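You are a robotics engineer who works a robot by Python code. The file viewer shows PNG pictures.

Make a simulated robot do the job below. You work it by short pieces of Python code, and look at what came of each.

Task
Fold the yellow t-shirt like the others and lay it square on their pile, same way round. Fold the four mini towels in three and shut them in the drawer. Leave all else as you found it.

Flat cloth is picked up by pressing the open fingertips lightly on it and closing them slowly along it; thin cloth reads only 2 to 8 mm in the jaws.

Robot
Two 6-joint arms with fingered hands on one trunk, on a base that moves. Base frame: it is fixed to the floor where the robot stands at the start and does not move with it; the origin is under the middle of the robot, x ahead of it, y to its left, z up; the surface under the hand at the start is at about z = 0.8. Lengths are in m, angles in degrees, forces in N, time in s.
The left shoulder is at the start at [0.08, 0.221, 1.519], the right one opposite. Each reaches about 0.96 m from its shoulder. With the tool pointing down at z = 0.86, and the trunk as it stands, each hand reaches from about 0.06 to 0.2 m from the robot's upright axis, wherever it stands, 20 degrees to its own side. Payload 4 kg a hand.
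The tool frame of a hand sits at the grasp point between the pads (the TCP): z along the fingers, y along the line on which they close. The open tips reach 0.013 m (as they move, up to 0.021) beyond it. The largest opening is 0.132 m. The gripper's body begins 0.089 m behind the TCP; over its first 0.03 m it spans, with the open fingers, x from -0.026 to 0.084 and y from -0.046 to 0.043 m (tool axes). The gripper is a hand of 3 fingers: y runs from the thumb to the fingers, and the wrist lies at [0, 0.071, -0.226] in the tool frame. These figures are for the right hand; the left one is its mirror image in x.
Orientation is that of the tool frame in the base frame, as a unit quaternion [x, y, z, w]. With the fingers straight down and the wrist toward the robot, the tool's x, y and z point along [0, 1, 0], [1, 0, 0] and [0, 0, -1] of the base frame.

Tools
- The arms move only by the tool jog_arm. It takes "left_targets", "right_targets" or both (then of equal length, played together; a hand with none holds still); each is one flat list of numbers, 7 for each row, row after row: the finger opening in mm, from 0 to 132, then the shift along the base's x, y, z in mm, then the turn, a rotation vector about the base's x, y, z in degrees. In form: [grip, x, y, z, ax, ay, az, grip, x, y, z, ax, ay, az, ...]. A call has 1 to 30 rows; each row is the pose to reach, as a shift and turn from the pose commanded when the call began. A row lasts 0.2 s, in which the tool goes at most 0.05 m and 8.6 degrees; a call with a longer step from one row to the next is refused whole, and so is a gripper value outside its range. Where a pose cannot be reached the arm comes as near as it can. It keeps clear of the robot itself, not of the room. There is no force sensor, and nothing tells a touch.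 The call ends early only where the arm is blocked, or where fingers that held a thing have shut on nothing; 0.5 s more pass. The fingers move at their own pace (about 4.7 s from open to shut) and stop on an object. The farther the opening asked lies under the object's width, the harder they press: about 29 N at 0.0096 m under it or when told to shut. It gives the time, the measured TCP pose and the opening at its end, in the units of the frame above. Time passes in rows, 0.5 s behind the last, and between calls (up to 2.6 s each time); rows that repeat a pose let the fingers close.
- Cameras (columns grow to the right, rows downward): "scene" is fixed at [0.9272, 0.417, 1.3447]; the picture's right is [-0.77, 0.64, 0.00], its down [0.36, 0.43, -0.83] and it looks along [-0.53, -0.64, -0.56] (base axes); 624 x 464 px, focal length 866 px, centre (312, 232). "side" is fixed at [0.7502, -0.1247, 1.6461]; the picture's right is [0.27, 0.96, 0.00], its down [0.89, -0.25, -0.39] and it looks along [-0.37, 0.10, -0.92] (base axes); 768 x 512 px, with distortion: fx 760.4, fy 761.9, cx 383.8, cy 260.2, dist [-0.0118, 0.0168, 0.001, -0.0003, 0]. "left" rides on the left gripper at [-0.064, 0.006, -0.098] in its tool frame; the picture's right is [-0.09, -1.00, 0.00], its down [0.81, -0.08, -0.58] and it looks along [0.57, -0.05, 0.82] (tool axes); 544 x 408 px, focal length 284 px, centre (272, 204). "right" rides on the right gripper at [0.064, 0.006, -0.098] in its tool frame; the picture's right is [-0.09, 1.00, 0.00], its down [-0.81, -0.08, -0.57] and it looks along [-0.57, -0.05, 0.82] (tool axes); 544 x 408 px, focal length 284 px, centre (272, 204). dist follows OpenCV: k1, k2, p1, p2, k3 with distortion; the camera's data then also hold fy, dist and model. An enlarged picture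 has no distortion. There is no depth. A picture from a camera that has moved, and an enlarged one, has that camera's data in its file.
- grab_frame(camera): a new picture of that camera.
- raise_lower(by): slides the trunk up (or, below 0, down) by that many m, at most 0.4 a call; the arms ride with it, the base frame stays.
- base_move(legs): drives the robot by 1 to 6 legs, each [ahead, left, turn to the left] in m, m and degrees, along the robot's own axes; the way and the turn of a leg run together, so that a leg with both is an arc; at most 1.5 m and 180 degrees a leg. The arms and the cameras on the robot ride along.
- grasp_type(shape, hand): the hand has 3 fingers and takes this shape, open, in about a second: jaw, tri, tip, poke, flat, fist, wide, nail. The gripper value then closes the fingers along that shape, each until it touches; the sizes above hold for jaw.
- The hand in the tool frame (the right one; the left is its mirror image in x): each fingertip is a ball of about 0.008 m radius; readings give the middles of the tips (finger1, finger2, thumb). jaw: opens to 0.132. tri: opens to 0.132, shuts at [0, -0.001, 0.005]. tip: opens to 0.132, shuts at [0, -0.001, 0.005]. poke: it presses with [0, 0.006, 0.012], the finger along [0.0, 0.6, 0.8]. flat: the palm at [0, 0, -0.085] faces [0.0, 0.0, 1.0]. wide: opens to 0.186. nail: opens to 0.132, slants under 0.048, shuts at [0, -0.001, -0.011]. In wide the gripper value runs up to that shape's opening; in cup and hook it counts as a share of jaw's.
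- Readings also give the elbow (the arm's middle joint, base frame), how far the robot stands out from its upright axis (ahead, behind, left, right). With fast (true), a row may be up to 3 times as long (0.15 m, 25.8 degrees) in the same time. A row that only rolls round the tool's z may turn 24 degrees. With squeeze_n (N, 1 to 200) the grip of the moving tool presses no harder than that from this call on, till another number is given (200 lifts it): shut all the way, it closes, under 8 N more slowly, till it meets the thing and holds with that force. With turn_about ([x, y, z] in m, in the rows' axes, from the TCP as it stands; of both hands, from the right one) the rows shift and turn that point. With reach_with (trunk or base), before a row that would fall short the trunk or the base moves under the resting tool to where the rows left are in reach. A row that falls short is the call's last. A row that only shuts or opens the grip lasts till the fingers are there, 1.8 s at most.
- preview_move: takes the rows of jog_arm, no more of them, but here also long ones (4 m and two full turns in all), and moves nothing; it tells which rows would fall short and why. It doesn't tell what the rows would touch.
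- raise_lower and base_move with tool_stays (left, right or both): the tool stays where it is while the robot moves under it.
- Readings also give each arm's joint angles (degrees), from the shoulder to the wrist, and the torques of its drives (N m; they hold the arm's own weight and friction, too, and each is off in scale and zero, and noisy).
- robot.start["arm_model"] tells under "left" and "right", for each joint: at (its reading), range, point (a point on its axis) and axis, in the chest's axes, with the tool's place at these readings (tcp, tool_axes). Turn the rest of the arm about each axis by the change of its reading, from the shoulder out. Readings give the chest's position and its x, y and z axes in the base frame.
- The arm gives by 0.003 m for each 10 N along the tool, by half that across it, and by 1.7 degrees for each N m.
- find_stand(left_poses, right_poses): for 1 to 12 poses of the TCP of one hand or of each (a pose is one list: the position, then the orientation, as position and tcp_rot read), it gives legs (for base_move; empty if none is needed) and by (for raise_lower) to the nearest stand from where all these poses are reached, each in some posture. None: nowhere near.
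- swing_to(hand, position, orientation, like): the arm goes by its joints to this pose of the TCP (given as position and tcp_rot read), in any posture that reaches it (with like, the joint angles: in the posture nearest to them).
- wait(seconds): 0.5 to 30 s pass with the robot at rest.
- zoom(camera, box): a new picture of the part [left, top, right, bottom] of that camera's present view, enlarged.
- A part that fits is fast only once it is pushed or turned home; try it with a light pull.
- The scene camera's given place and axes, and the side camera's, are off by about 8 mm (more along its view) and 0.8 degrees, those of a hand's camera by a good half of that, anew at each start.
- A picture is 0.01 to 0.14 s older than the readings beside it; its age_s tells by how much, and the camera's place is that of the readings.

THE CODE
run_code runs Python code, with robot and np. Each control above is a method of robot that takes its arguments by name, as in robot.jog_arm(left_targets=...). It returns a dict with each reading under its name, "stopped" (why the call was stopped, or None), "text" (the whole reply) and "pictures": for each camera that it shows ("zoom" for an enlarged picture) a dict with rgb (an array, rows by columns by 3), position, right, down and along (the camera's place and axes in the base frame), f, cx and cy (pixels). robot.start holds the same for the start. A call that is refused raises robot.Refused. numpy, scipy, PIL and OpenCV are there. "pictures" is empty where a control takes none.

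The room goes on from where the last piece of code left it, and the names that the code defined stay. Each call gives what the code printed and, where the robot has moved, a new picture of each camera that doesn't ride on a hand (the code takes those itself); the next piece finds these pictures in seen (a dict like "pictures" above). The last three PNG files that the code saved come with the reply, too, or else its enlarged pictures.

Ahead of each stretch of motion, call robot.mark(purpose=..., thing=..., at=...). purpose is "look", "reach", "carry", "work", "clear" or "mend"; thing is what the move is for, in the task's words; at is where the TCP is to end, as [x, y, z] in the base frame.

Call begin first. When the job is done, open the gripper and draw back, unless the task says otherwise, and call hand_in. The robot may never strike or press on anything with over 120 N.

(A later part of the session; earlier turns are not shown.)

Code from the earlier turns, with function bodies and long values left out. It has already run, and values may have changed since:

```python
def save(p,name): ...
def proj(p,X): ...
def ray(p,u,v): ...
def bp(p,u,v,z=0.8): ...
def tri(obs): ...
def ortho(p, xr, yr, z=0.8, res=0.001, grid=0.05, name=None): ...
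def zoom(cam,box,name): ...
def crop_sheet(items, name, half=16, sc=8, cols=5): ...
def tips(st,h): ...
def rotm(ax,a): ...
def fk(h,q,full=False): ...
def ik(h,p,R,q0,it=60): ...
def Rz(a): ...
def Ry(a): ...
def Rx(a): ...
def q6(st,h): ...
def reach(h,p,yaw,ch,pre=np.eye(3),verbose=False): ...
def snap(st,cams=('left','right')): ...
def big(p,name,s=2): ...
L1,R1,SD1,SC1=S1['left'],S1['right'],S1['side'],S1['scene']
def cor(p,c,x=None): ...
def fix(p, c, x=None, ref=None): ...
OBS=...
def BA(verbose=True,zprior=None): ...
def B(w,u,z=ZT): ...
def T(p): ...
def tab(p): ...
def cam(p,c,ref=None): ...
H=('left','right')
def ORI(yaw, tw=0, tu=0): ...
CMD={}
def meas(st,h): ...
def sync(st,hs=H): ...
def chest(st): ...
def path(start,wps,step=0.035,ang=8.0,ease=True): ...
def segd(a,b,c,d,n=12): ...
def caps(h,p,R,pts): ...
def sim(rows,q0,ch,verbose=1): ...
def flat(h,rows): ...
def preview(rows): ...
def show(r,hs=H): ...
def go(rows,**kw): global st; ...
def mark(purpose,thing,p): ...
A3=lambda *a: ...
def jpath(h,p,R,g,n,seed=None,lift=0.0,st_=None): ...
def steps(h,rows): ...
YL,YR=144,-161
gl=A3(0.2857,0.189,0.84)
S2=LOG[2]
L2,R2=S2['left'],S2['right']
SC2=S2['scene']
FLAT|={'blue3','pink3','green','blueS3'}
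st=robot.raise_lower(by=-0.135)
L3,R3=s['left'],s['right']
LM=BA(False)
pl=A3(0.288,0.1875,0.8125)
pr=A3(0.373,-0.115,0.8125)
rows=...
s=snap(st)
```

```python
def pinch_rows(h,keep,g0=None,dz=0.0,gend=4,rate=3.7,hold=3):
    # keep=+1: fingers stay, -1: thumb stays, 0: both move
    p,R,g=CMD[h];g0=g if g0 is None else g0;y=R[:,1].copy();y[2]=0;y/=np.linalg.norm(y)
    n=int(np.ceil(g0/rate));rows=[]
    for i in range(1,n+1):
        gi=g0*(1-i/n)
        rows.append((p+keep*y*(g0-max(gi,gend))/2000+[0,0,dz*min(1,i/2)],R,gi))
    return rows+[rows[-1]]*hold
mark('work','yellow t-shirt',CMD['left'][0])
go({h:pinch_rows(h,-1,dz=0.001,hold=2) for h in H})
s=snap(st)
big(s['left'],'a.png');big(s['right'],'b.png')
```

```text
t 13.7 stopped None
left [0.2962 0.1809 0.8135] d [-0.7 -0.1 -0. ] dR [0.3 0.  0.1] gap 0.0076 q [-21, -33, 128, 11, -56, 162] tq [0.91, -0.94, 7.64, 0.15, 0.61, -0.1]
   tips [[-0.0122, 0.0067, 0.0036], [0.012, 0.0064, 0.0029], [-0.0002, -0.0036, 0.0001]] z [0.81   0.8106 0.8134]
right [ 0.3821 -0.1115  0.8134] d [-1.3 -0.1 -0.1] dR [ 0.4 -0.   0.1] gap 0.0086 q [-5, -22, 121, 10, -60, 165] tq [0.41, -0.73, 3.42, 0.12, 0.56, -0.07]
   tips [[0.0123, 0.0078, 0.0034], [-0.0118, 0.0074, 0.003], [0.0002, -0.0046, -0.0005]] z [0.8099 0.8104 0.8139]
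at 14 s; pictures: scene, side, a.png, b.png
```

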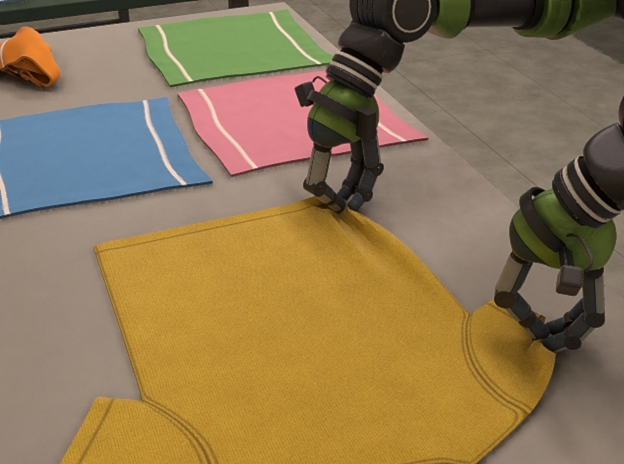

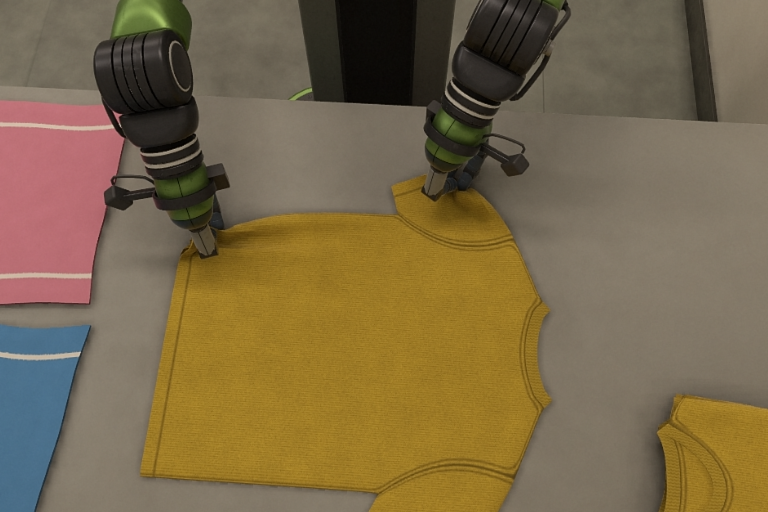

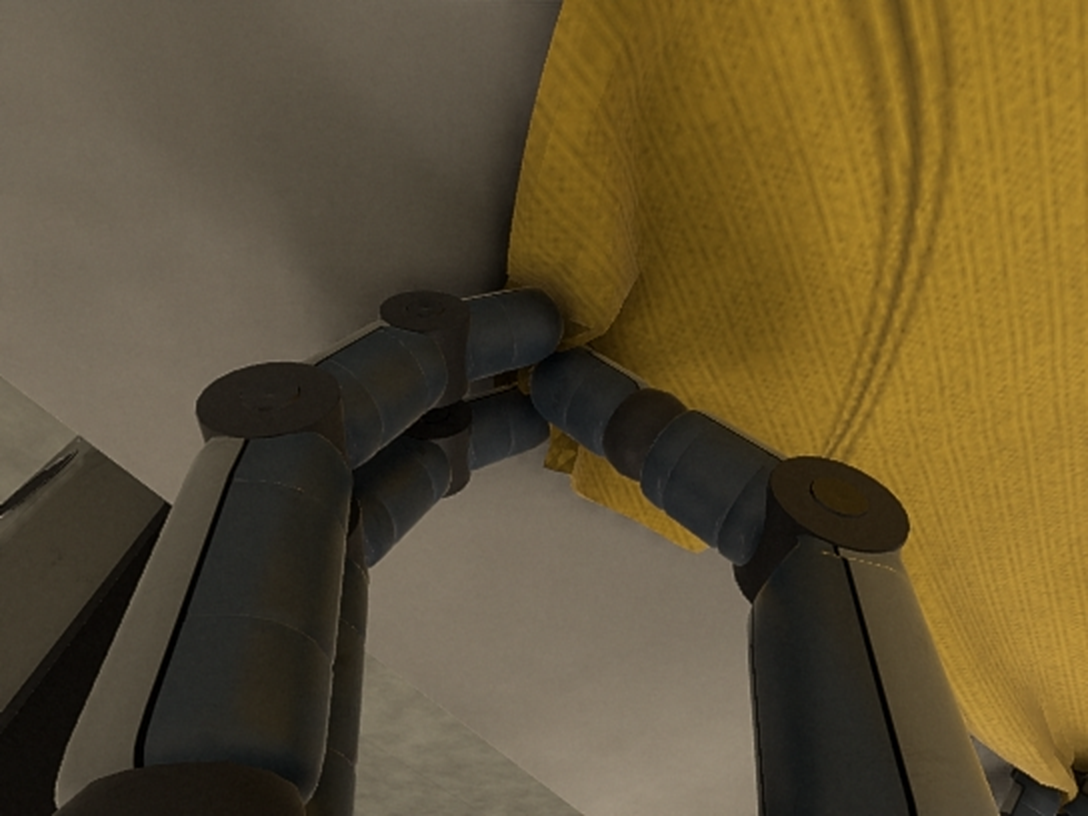

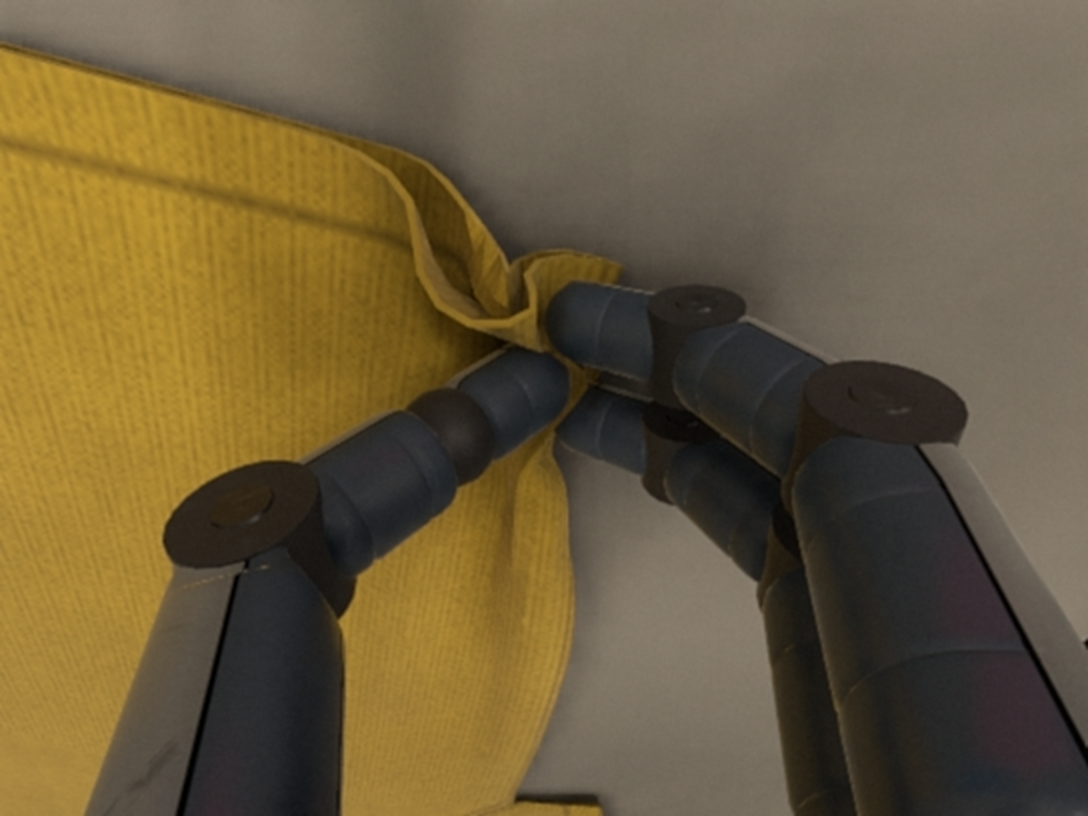

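```python
def top(name='a.png',wr=(0.2,0.8),ur=(-0.25,0.4),z=0.805,res=0.0007,c='side',grid=0.05):
    p=robot.grab_frame(camera=c)['pictures'][c]
    ortho(cam(p,c),wr,ur,z=z,res=res,grid=grid,name=name);return p
p=top()
c_=cam(p,'side')
for n,(u,v) in {'colN':(549,310),'colF':(551,401),'hemF':(141,474)}.items():print(n,bp(c_,u,v,0.8047).round(4))
crop_sheet([('',p,549,310),('',p,551,401),('',p,141,474)],'b.png')
```

```text
colN [0.4535 0.3011 0.8047]
colF [0.5612 0.3014 0.8047]
hemF [ 0.6693 -0.1445  0.8047]
at 14 s; pictures: a.png, b.png
```

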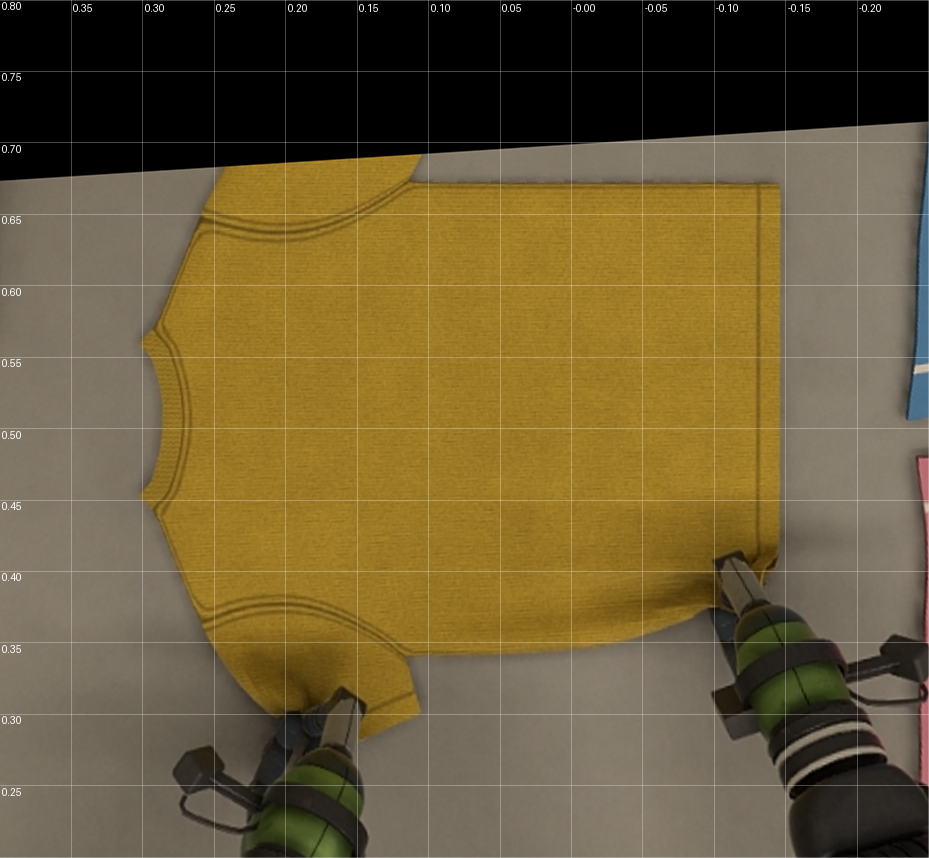

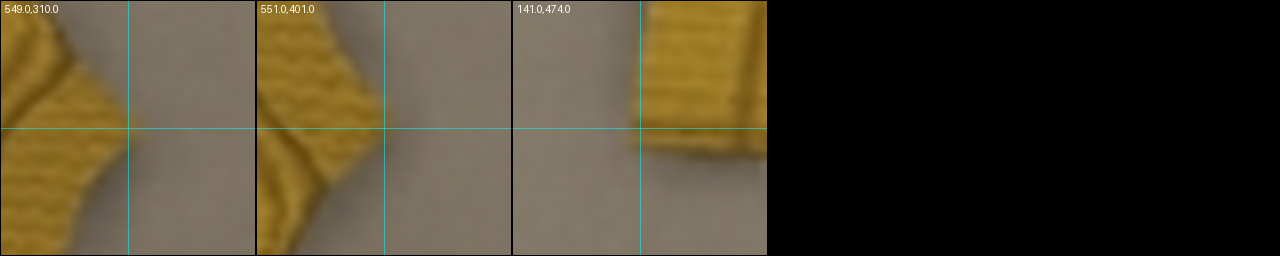

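```python
rows={'left':path(CMD['left'],[(A3(.318,.181,.865),ORI(146,3),0,3),(A3(.405,.181,.915),ORI(152,15),0,4),(A3(.49,.181,.885),ORI(157,27),0,4),(A3(.532,.181,.842),ORI(159,35),0,3)]),
 'right':path(CMD['right'],[(A3(.390,-.1115,.834),ORI(YR,3),0,3),(A3(.412,-.1115,.848),ORI(-162,15),0,4),(A3(.438,-.1115,.844),ORI(-163,27),0,4),(A3(.454,-.1115,.832),ORI(-163,35),0,3)])}
print([steps(h,rows[h]) for h in H])
r=preview(rows)
if 'every row' in r['text']:
    mark('work','yellow t-shirt',rows['left'][-1][0])
    go(rows)
    s=snap(st)
    big(s['left'],'a.png');big(s['right'],'b.png');top('c.png')
```

```text
[(np.float64(0.028), np.float64(3.4)), (np.float64(0.008), np.float64(3.0))]
every row is in reach
left fingertips at the last pose, as now bent (base frame): [[0.562, 0.014, 0.84], [0.549, -0.006, 0.844], [0.563, -0.003, 0.839]]
right fingertips at the last pose, as now bent (base frame): [[0.384, -0.263, 0.83], [0.386, -0.24, 0.835], [0.397, -0.252, 0.828]]
t 17.6 stopped None
left [0.5322 0.1805 0.8401] d [ 0.2 -0.5 -1.9] dR [-0.  -0.1 -0.1] gap 0.0068 q [-9, 24, 74, 13, -92, 172] tq [0.6, 17.09, 7.88, 0.19, 0.03, -0.1]
   tips [[-0.0122, 0.0067, 0.0036], [0.0128, 0.0056, 0.0022], [-0.0002, -0.0036, 0.0001]] z [0.8382 0.8439 0.8381]
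right [ 0.4543 -0.1115  0.8307] d [ 0.3  0.  -1.3] dR [-0.   0.  -0.1] gap 0.0083 q [-3, 10, 92, 11, -97, 172] tq [0.67, 9.32, 4.05, 0.15, -0.17, -0.03]
   tips [[0.0123, 0.0078, 0.0034], [-0.0122, 0.0064, 0.0025], [0.0002, -0.0046, -0.0005]] z [0.8301 0.8342 0.8286]
at 18 s; pictures: scene, side, a.png, b.png, c.png
```

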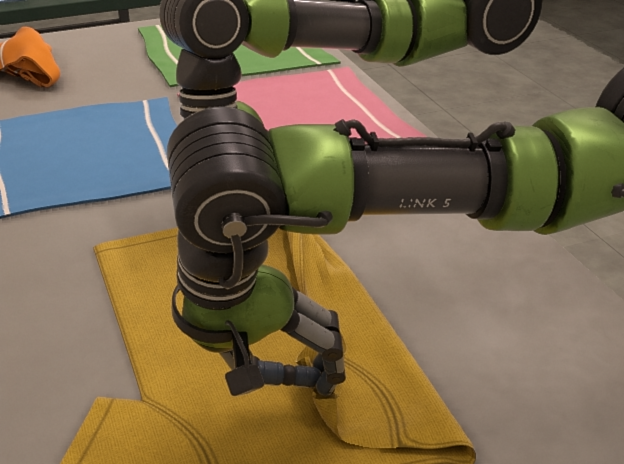

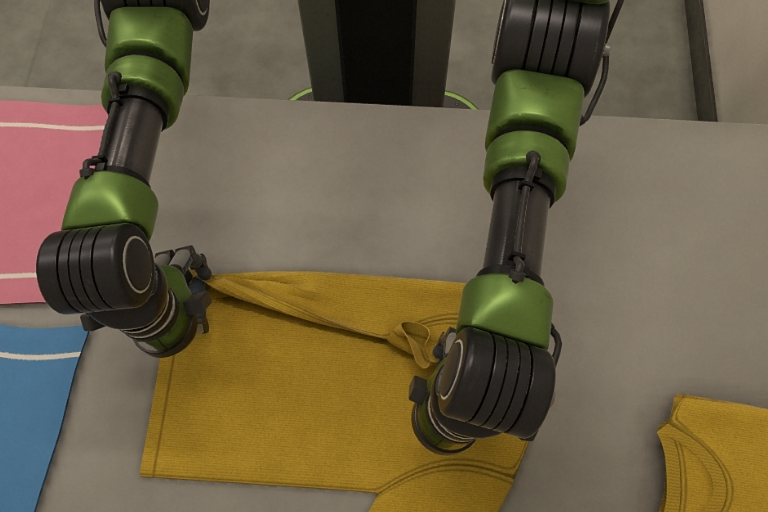

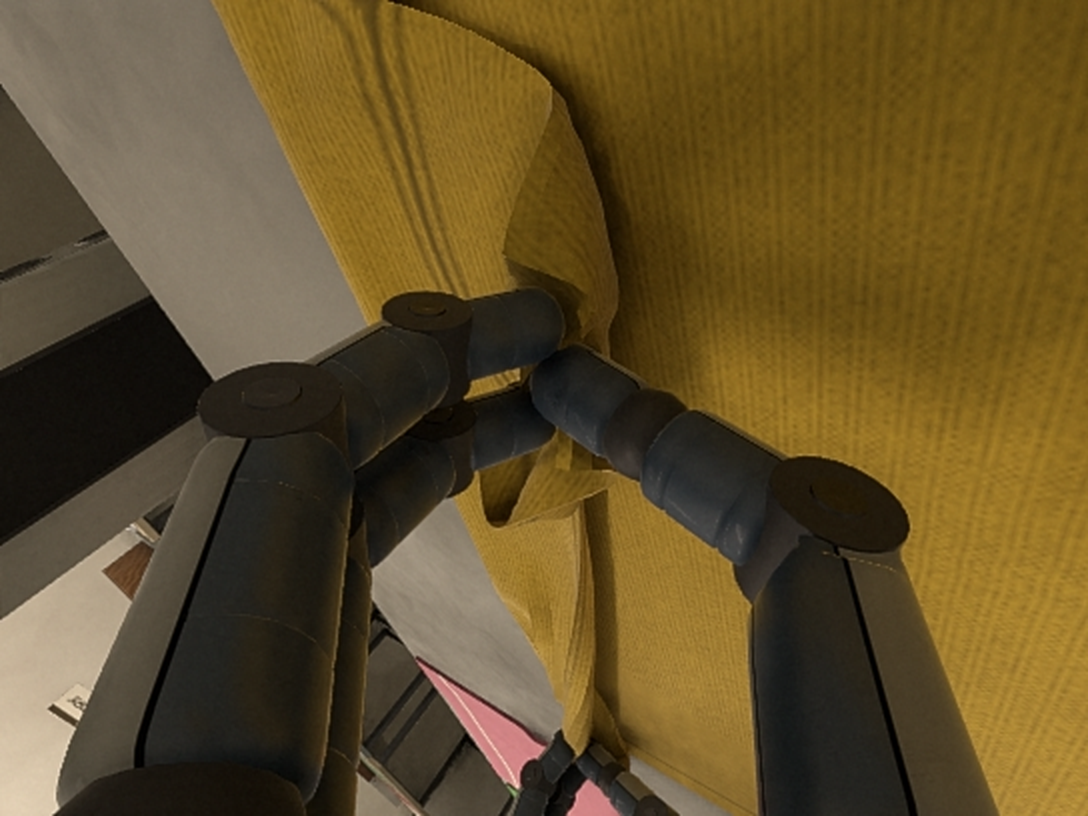

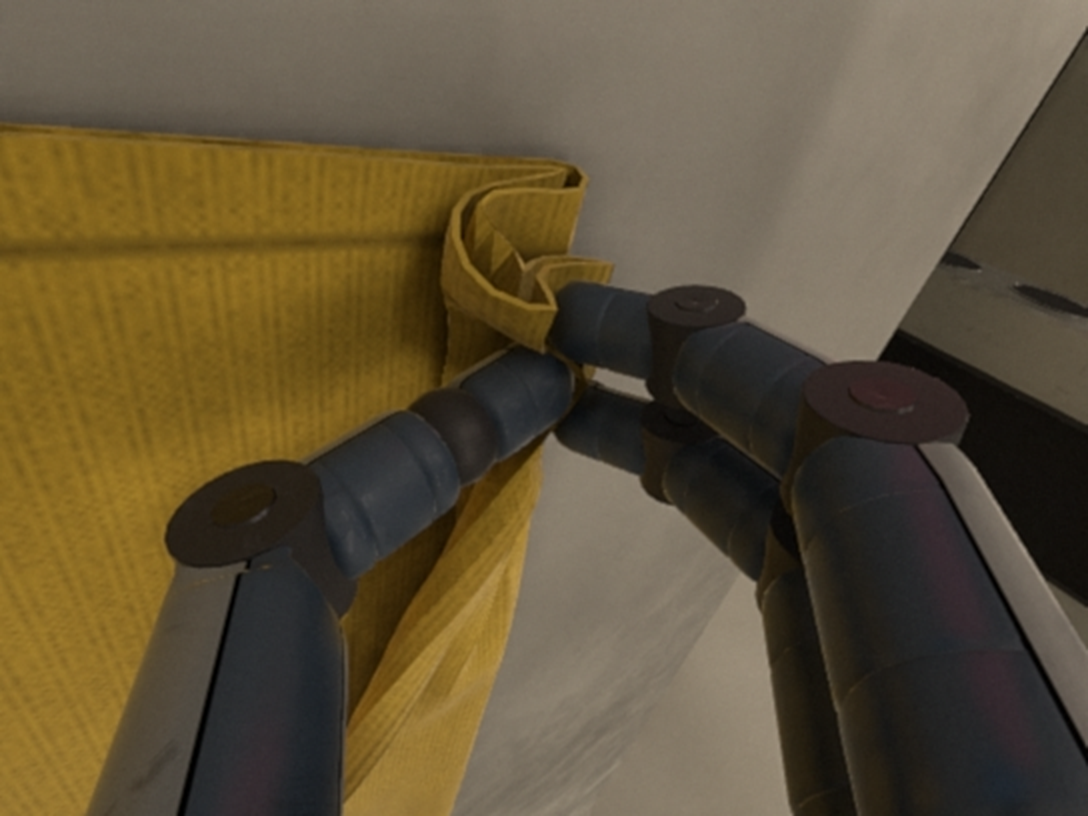

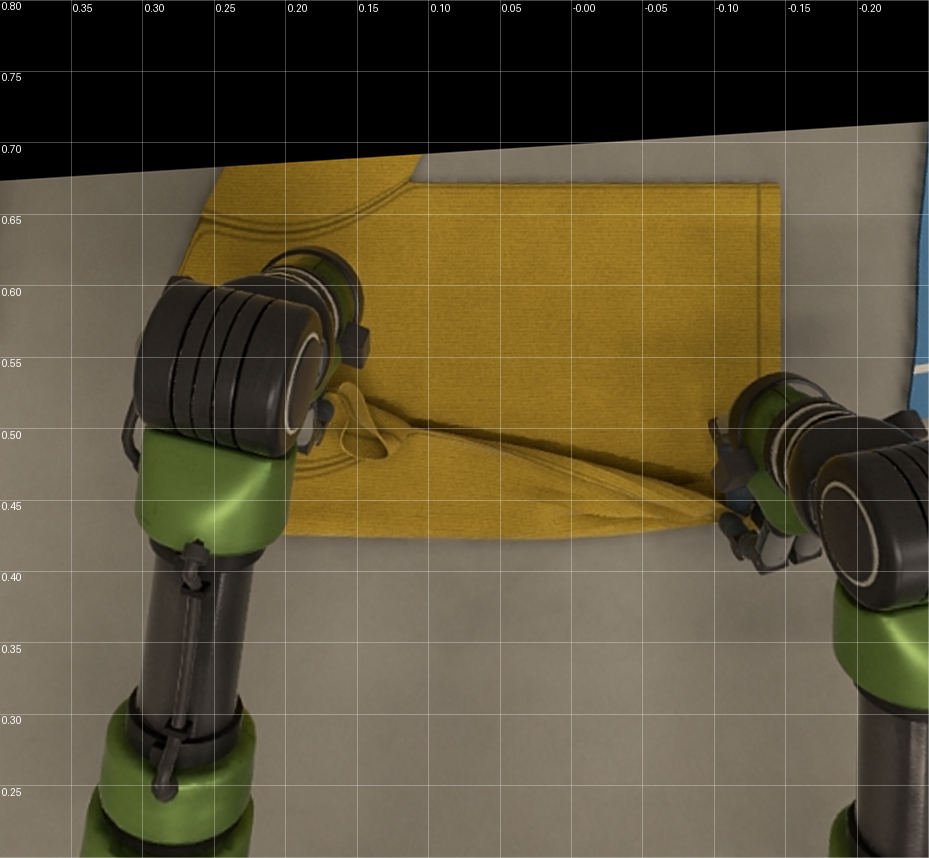

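```python
ortho(cam(s['right'],'right'),(0.36,0.56),(-0.18,0.02),z=0.807,res=0.0003,grid=0.02,name='a.png')
ortho(cam(s['left'],'left'),(0.36,0.62),(0.05,0.33),z=0.807,res=0.0004,grid=0.02,name='b.png')
ortho(cam(seen['scene'],'scene'),(0.36,0.62),(-0.2,0.33),z=0.807,res=0.0005,grid=0.02,name='c.png')
```

```text
at 18 s; pictures: a.png, b.png, c.png
```

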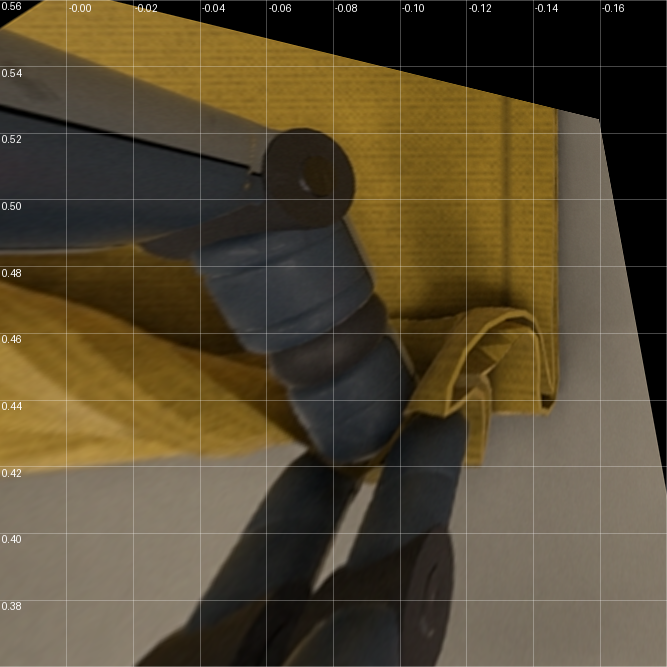

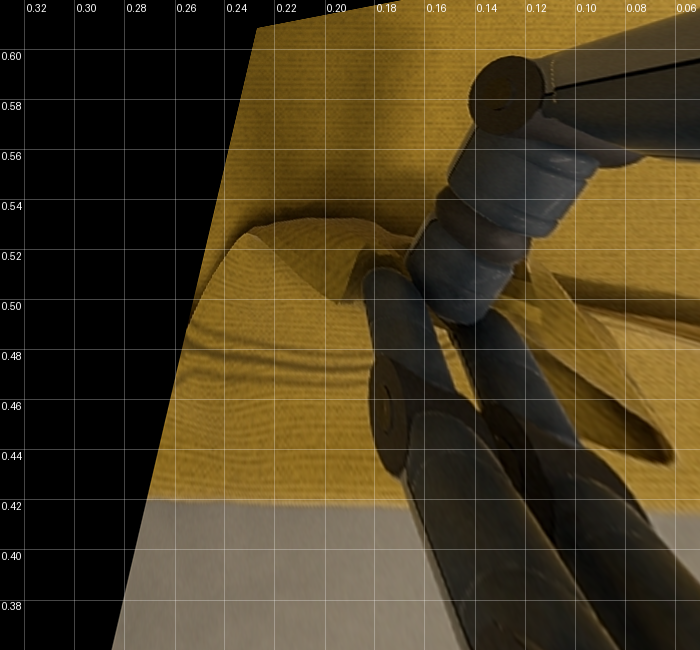

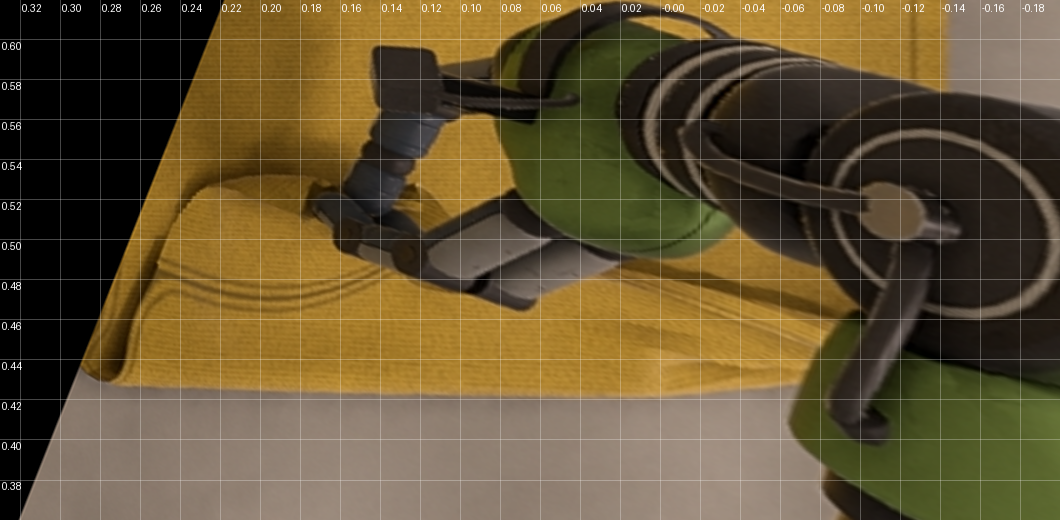

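```python
rows={'left':path(CMD['left'],[(A3(.521,.181,.828),ORI(158,42),0,4)]),
 'right':path(CMD['right'],[(A3(.432,-.1115,.826),ORI(-162,42),0,4)])}
r=preview(rows)
if 'every row' in r['text']:
    mark('work','yellow t-shirt',rows['left'][-1][0])
    go(rows)
    s=snap(st)
    big(s['left'],'a.png');big(s['right'],'b.png');top('c.png')
```

```text
every row is in reach
left fingertips at the last pose, as now bent (base frame): [[0.552, 0.017, 0.826], [0.539, -0.003, 0.831], [0.553, 0.001, 0.825]]
right fingertips at the last pose, as now bent (base frame): [[0.364, -0.256, 0.825], [0.367, -0.233, 0.829], [0.376, -0.245, 0.822]]
t 19.5 stopped None
left [0.5204 0.1803 0.8273] d [-0.6 -0.7 -0.7] dR [ 0.  -0.1  0.3] gap 0.0068 q [-8, 27, 66, 14, -94, 172] tq [0.61, 17.33, 7.53, 0.22, -0.04, -0.07]
   tips [[-0.0122, 0.0067, 0.0036], [0.0128, 0.0056, 0.0022], [-0.0002, -0.0036, 0.0001]] z [0.8257 0.8323 0.8249]
right [ 0.432  -0.1118  0.8246] d [-0.  -0.3 -1.4] dR [ 0.1  0.1 -0.4] gap 0.0079 q [-3, 11, 88, 12, -101, 172] tq [1.07, 8.66, 3.82, 0.11, -0.44, -0.08]
   tips [[0.0123, 0.0078, 0.0034], [-0.0122, 0.0064, 0.0025], [0.0002, -0.0046, -0.0005]] z [0.8245 0.8294 0.822 ]
at 20 s; pictures: scene, side, a.png, b.png, c.png
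```

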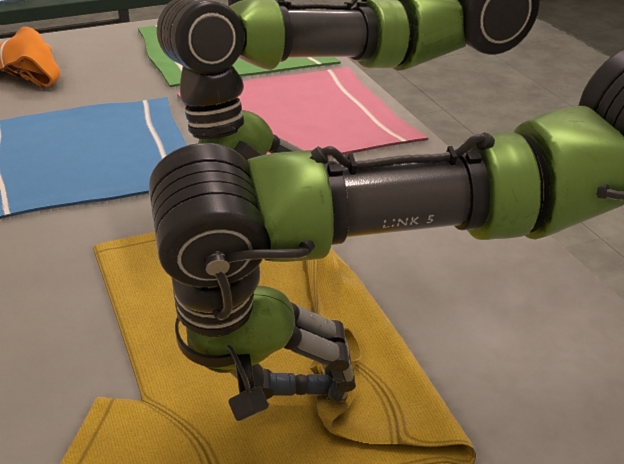

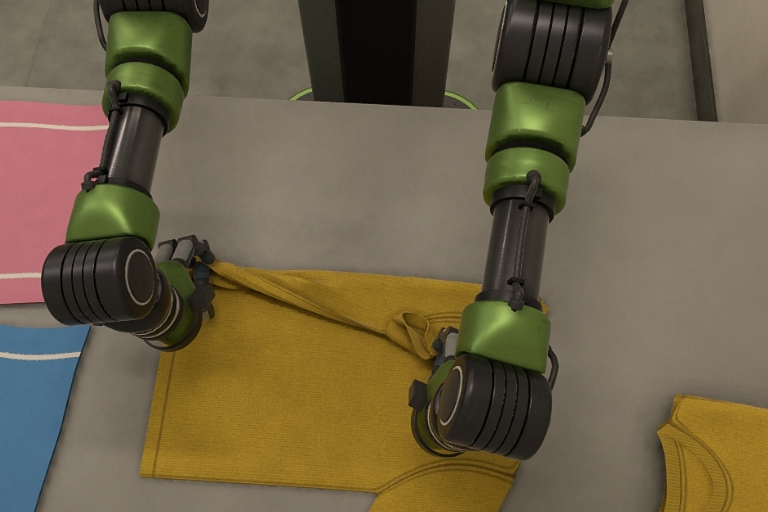

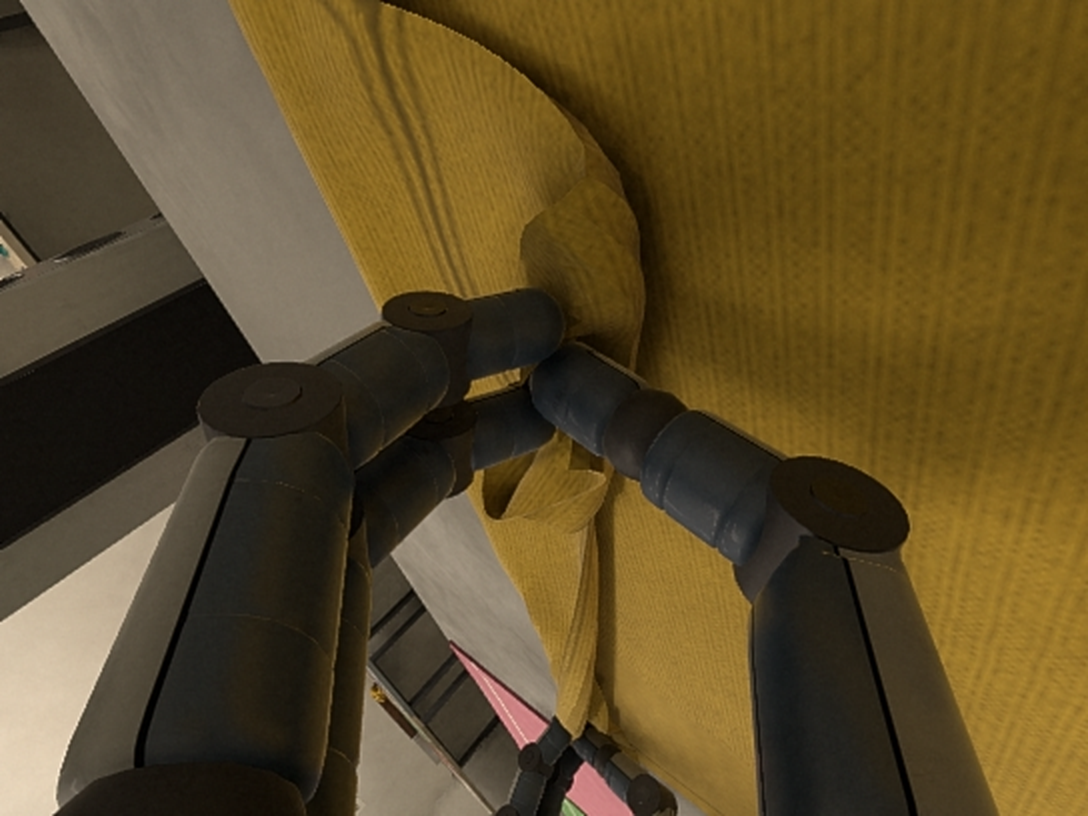

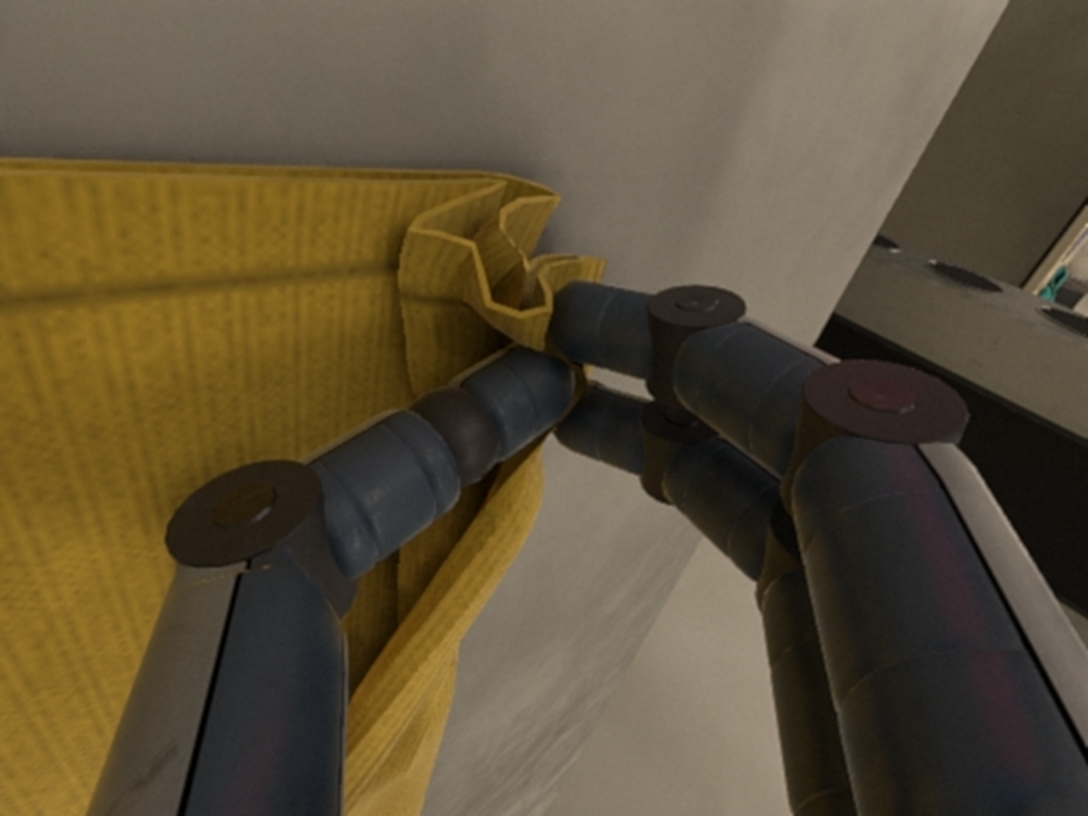

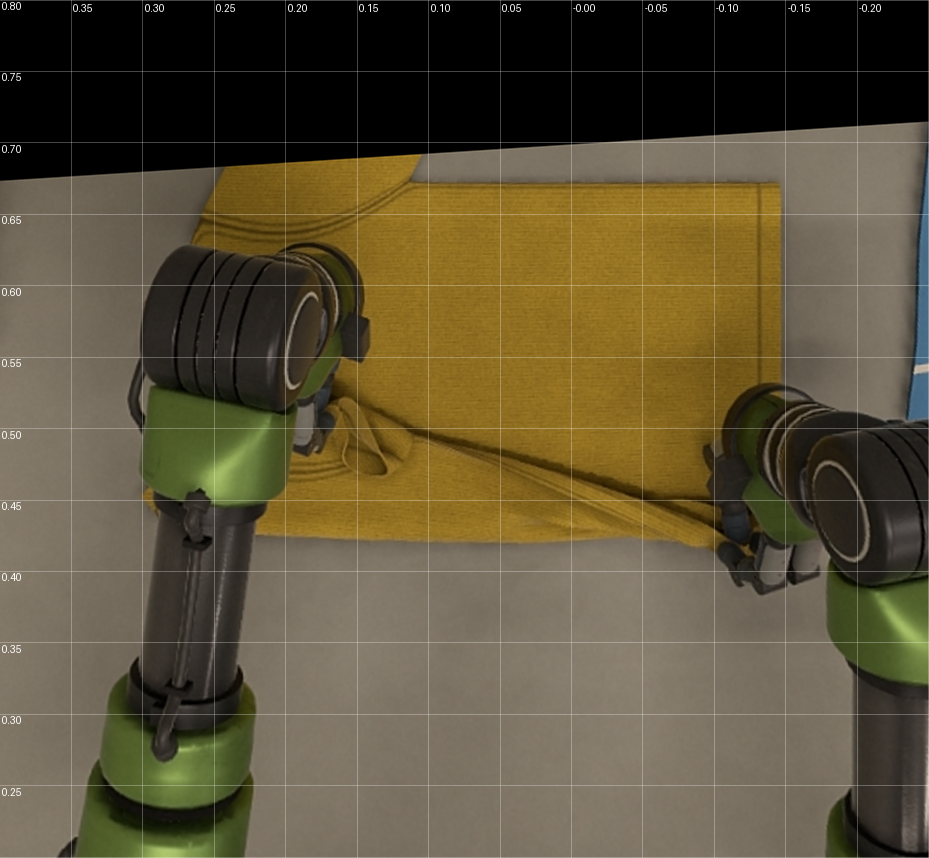

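```python
rows={'left':path(CMD['left'],[(A3(.540,.181,.826),ORI(158,42),0,2),(A3(.556,.181,.828),ORI(158,34),16,3),(A3(.585,.181,.829),ORI(158,18),28,3),(A3(.62,.181,.86),ORI(159,8),28,3)]),
 'right':path(CMD['right'],[(A3(.448,-.1115,.824),ORI(-162,42),0,2),(A3(.463,-.1115,.826),ORI(-162,34),16,3),(A3(.495,-.1115,.828),ORI(-162,18),28,3),(A3(.54,-.1115,.86),ORI(-162,8),28,3)])}
r=preview(rows)
if 'every row' in r['text']:
    mark('clear','yellow t-shirt',rows['left'][-1][0])
    go(rows)
    s=snap(st)
    big(s['left'],'a.png');big(s['right'],'b.png');top('c.png')
```

```text
every row is in reach
left fingertips at the last pose, as now bent (base frame): [[0.646, -0.015, 0.857], [0.633, -0.035, 0.858], [0.647, -0.031, 0.859]]
right fingertips at the last pose, as now bent (base frame): [[0.467, -0.292, 0.857], [0.468, -0.268, 0.858], [0.479, -0.28, 0.858]]
t 22.4 stopped None
left [0.6193 0.1798 0.8585] d [-0.7 -1.2 -1.5] dR [-0.2  0.1  0.1] gap 0.0274 q [-9, 21, 83, 9, -72, 168] tq [1.1, 16.66, 8.28, 0.21, 0.55, -0.15]
   tips [[-0.0117, 0.0219, 0.0054], [0.0112, 0.0219, 0.0054], [0.0001, -0.0229, 0.0043]] z [0.8554 0.8566 0.8513]
right [ 0.5394 -0.1119  0.8589] d [-0.6 -0.4 -1.1] dR [ 0.1 -0.1 -0.1] gap 0.0281 q [-3, 7, 102, 10, -78, 167] tq [0.31, 8.44, 4.23, 0.06, 0.41, -0.01]
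   tips [[0.0125, 0.0224, 0.0054], [-0.0121, 0.0224, 0.0052], [-0.0009, -0.0234, 0.0044]] z [0.8559 0.8572 0.8515]
at 22 s; pictures: scene, side, a.png, b.png, c.png
```

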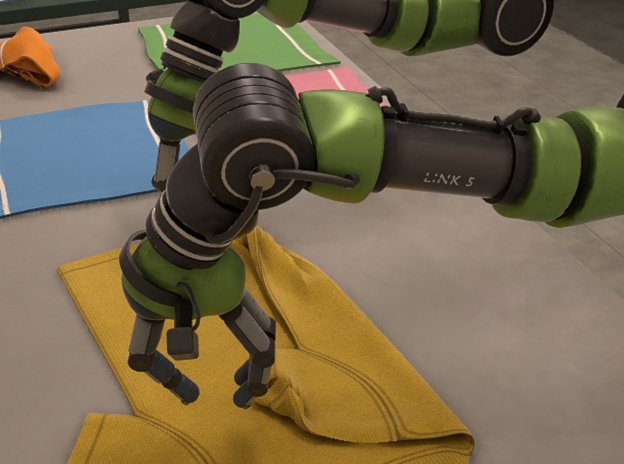

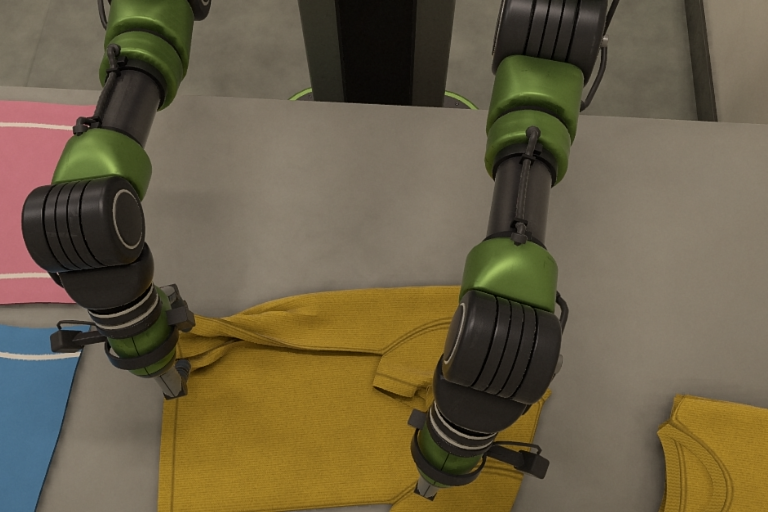

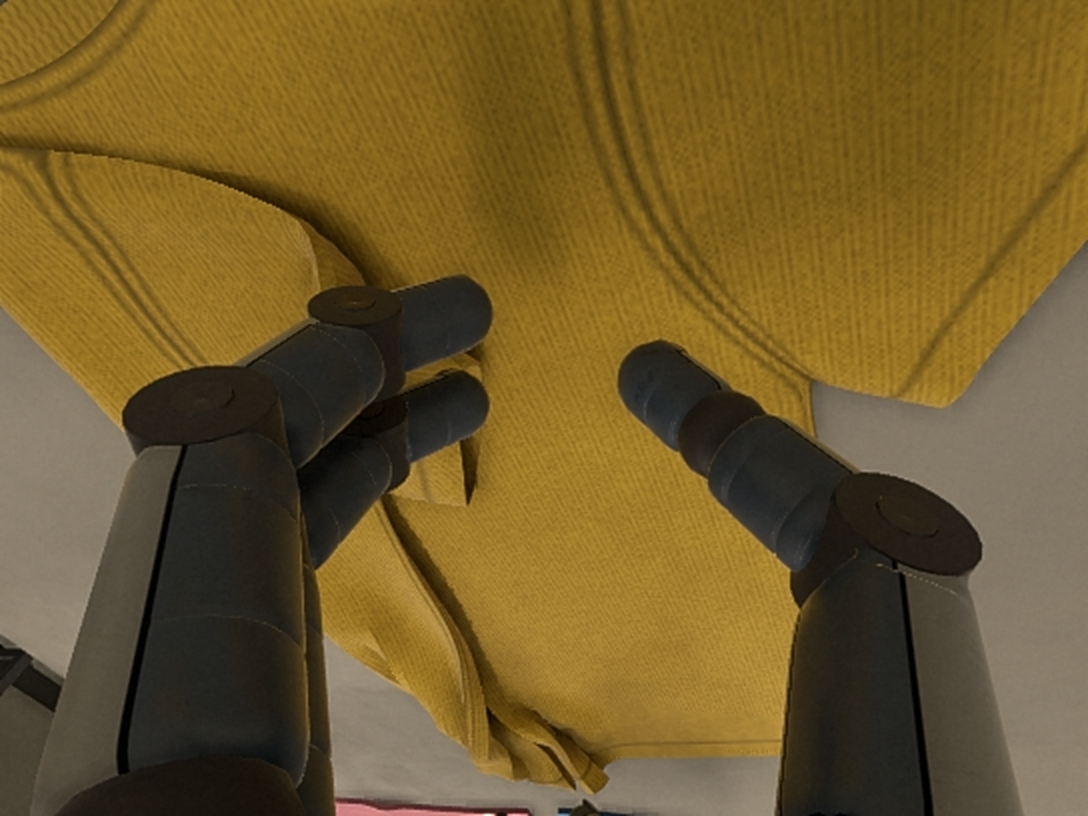

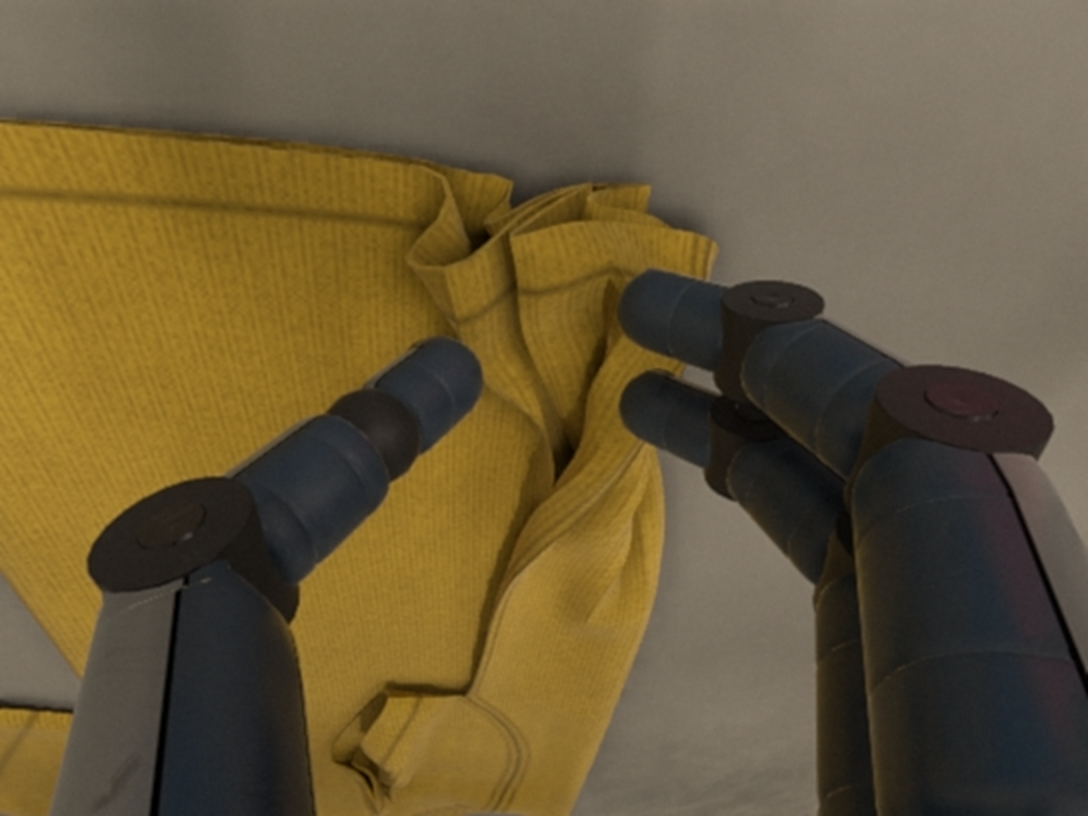

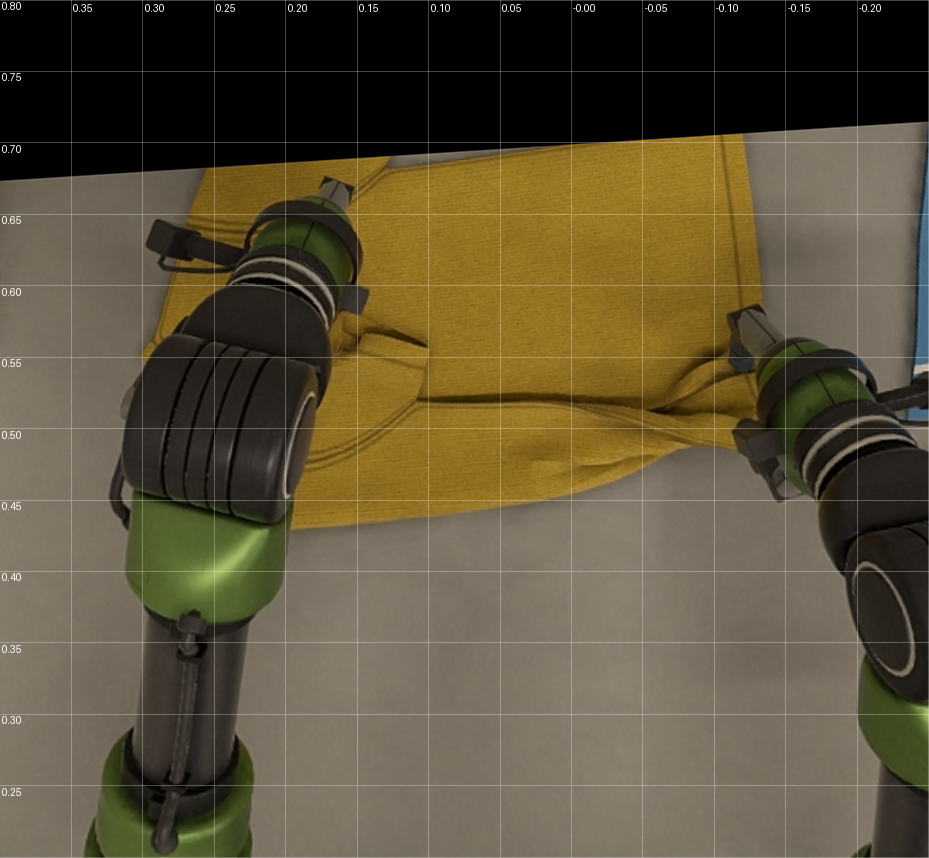

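```python
za=robot.zoom(camera='right',box=[170,60,400,232])['pictures']['zoom'];big(za,'a.png')
zb=robot.zoom(camera='left',box=[180,300,324,408])['pictures']['zoom'];big(zb,'b.png')
zc=robot.zoom(camera='scene',box=[200,200,490,464])['pictures']['zoom'];big(zc,'c.png',1.8)
S7=s
```

```text
at 22 s; pictures: a.png, b.png, c.png
```

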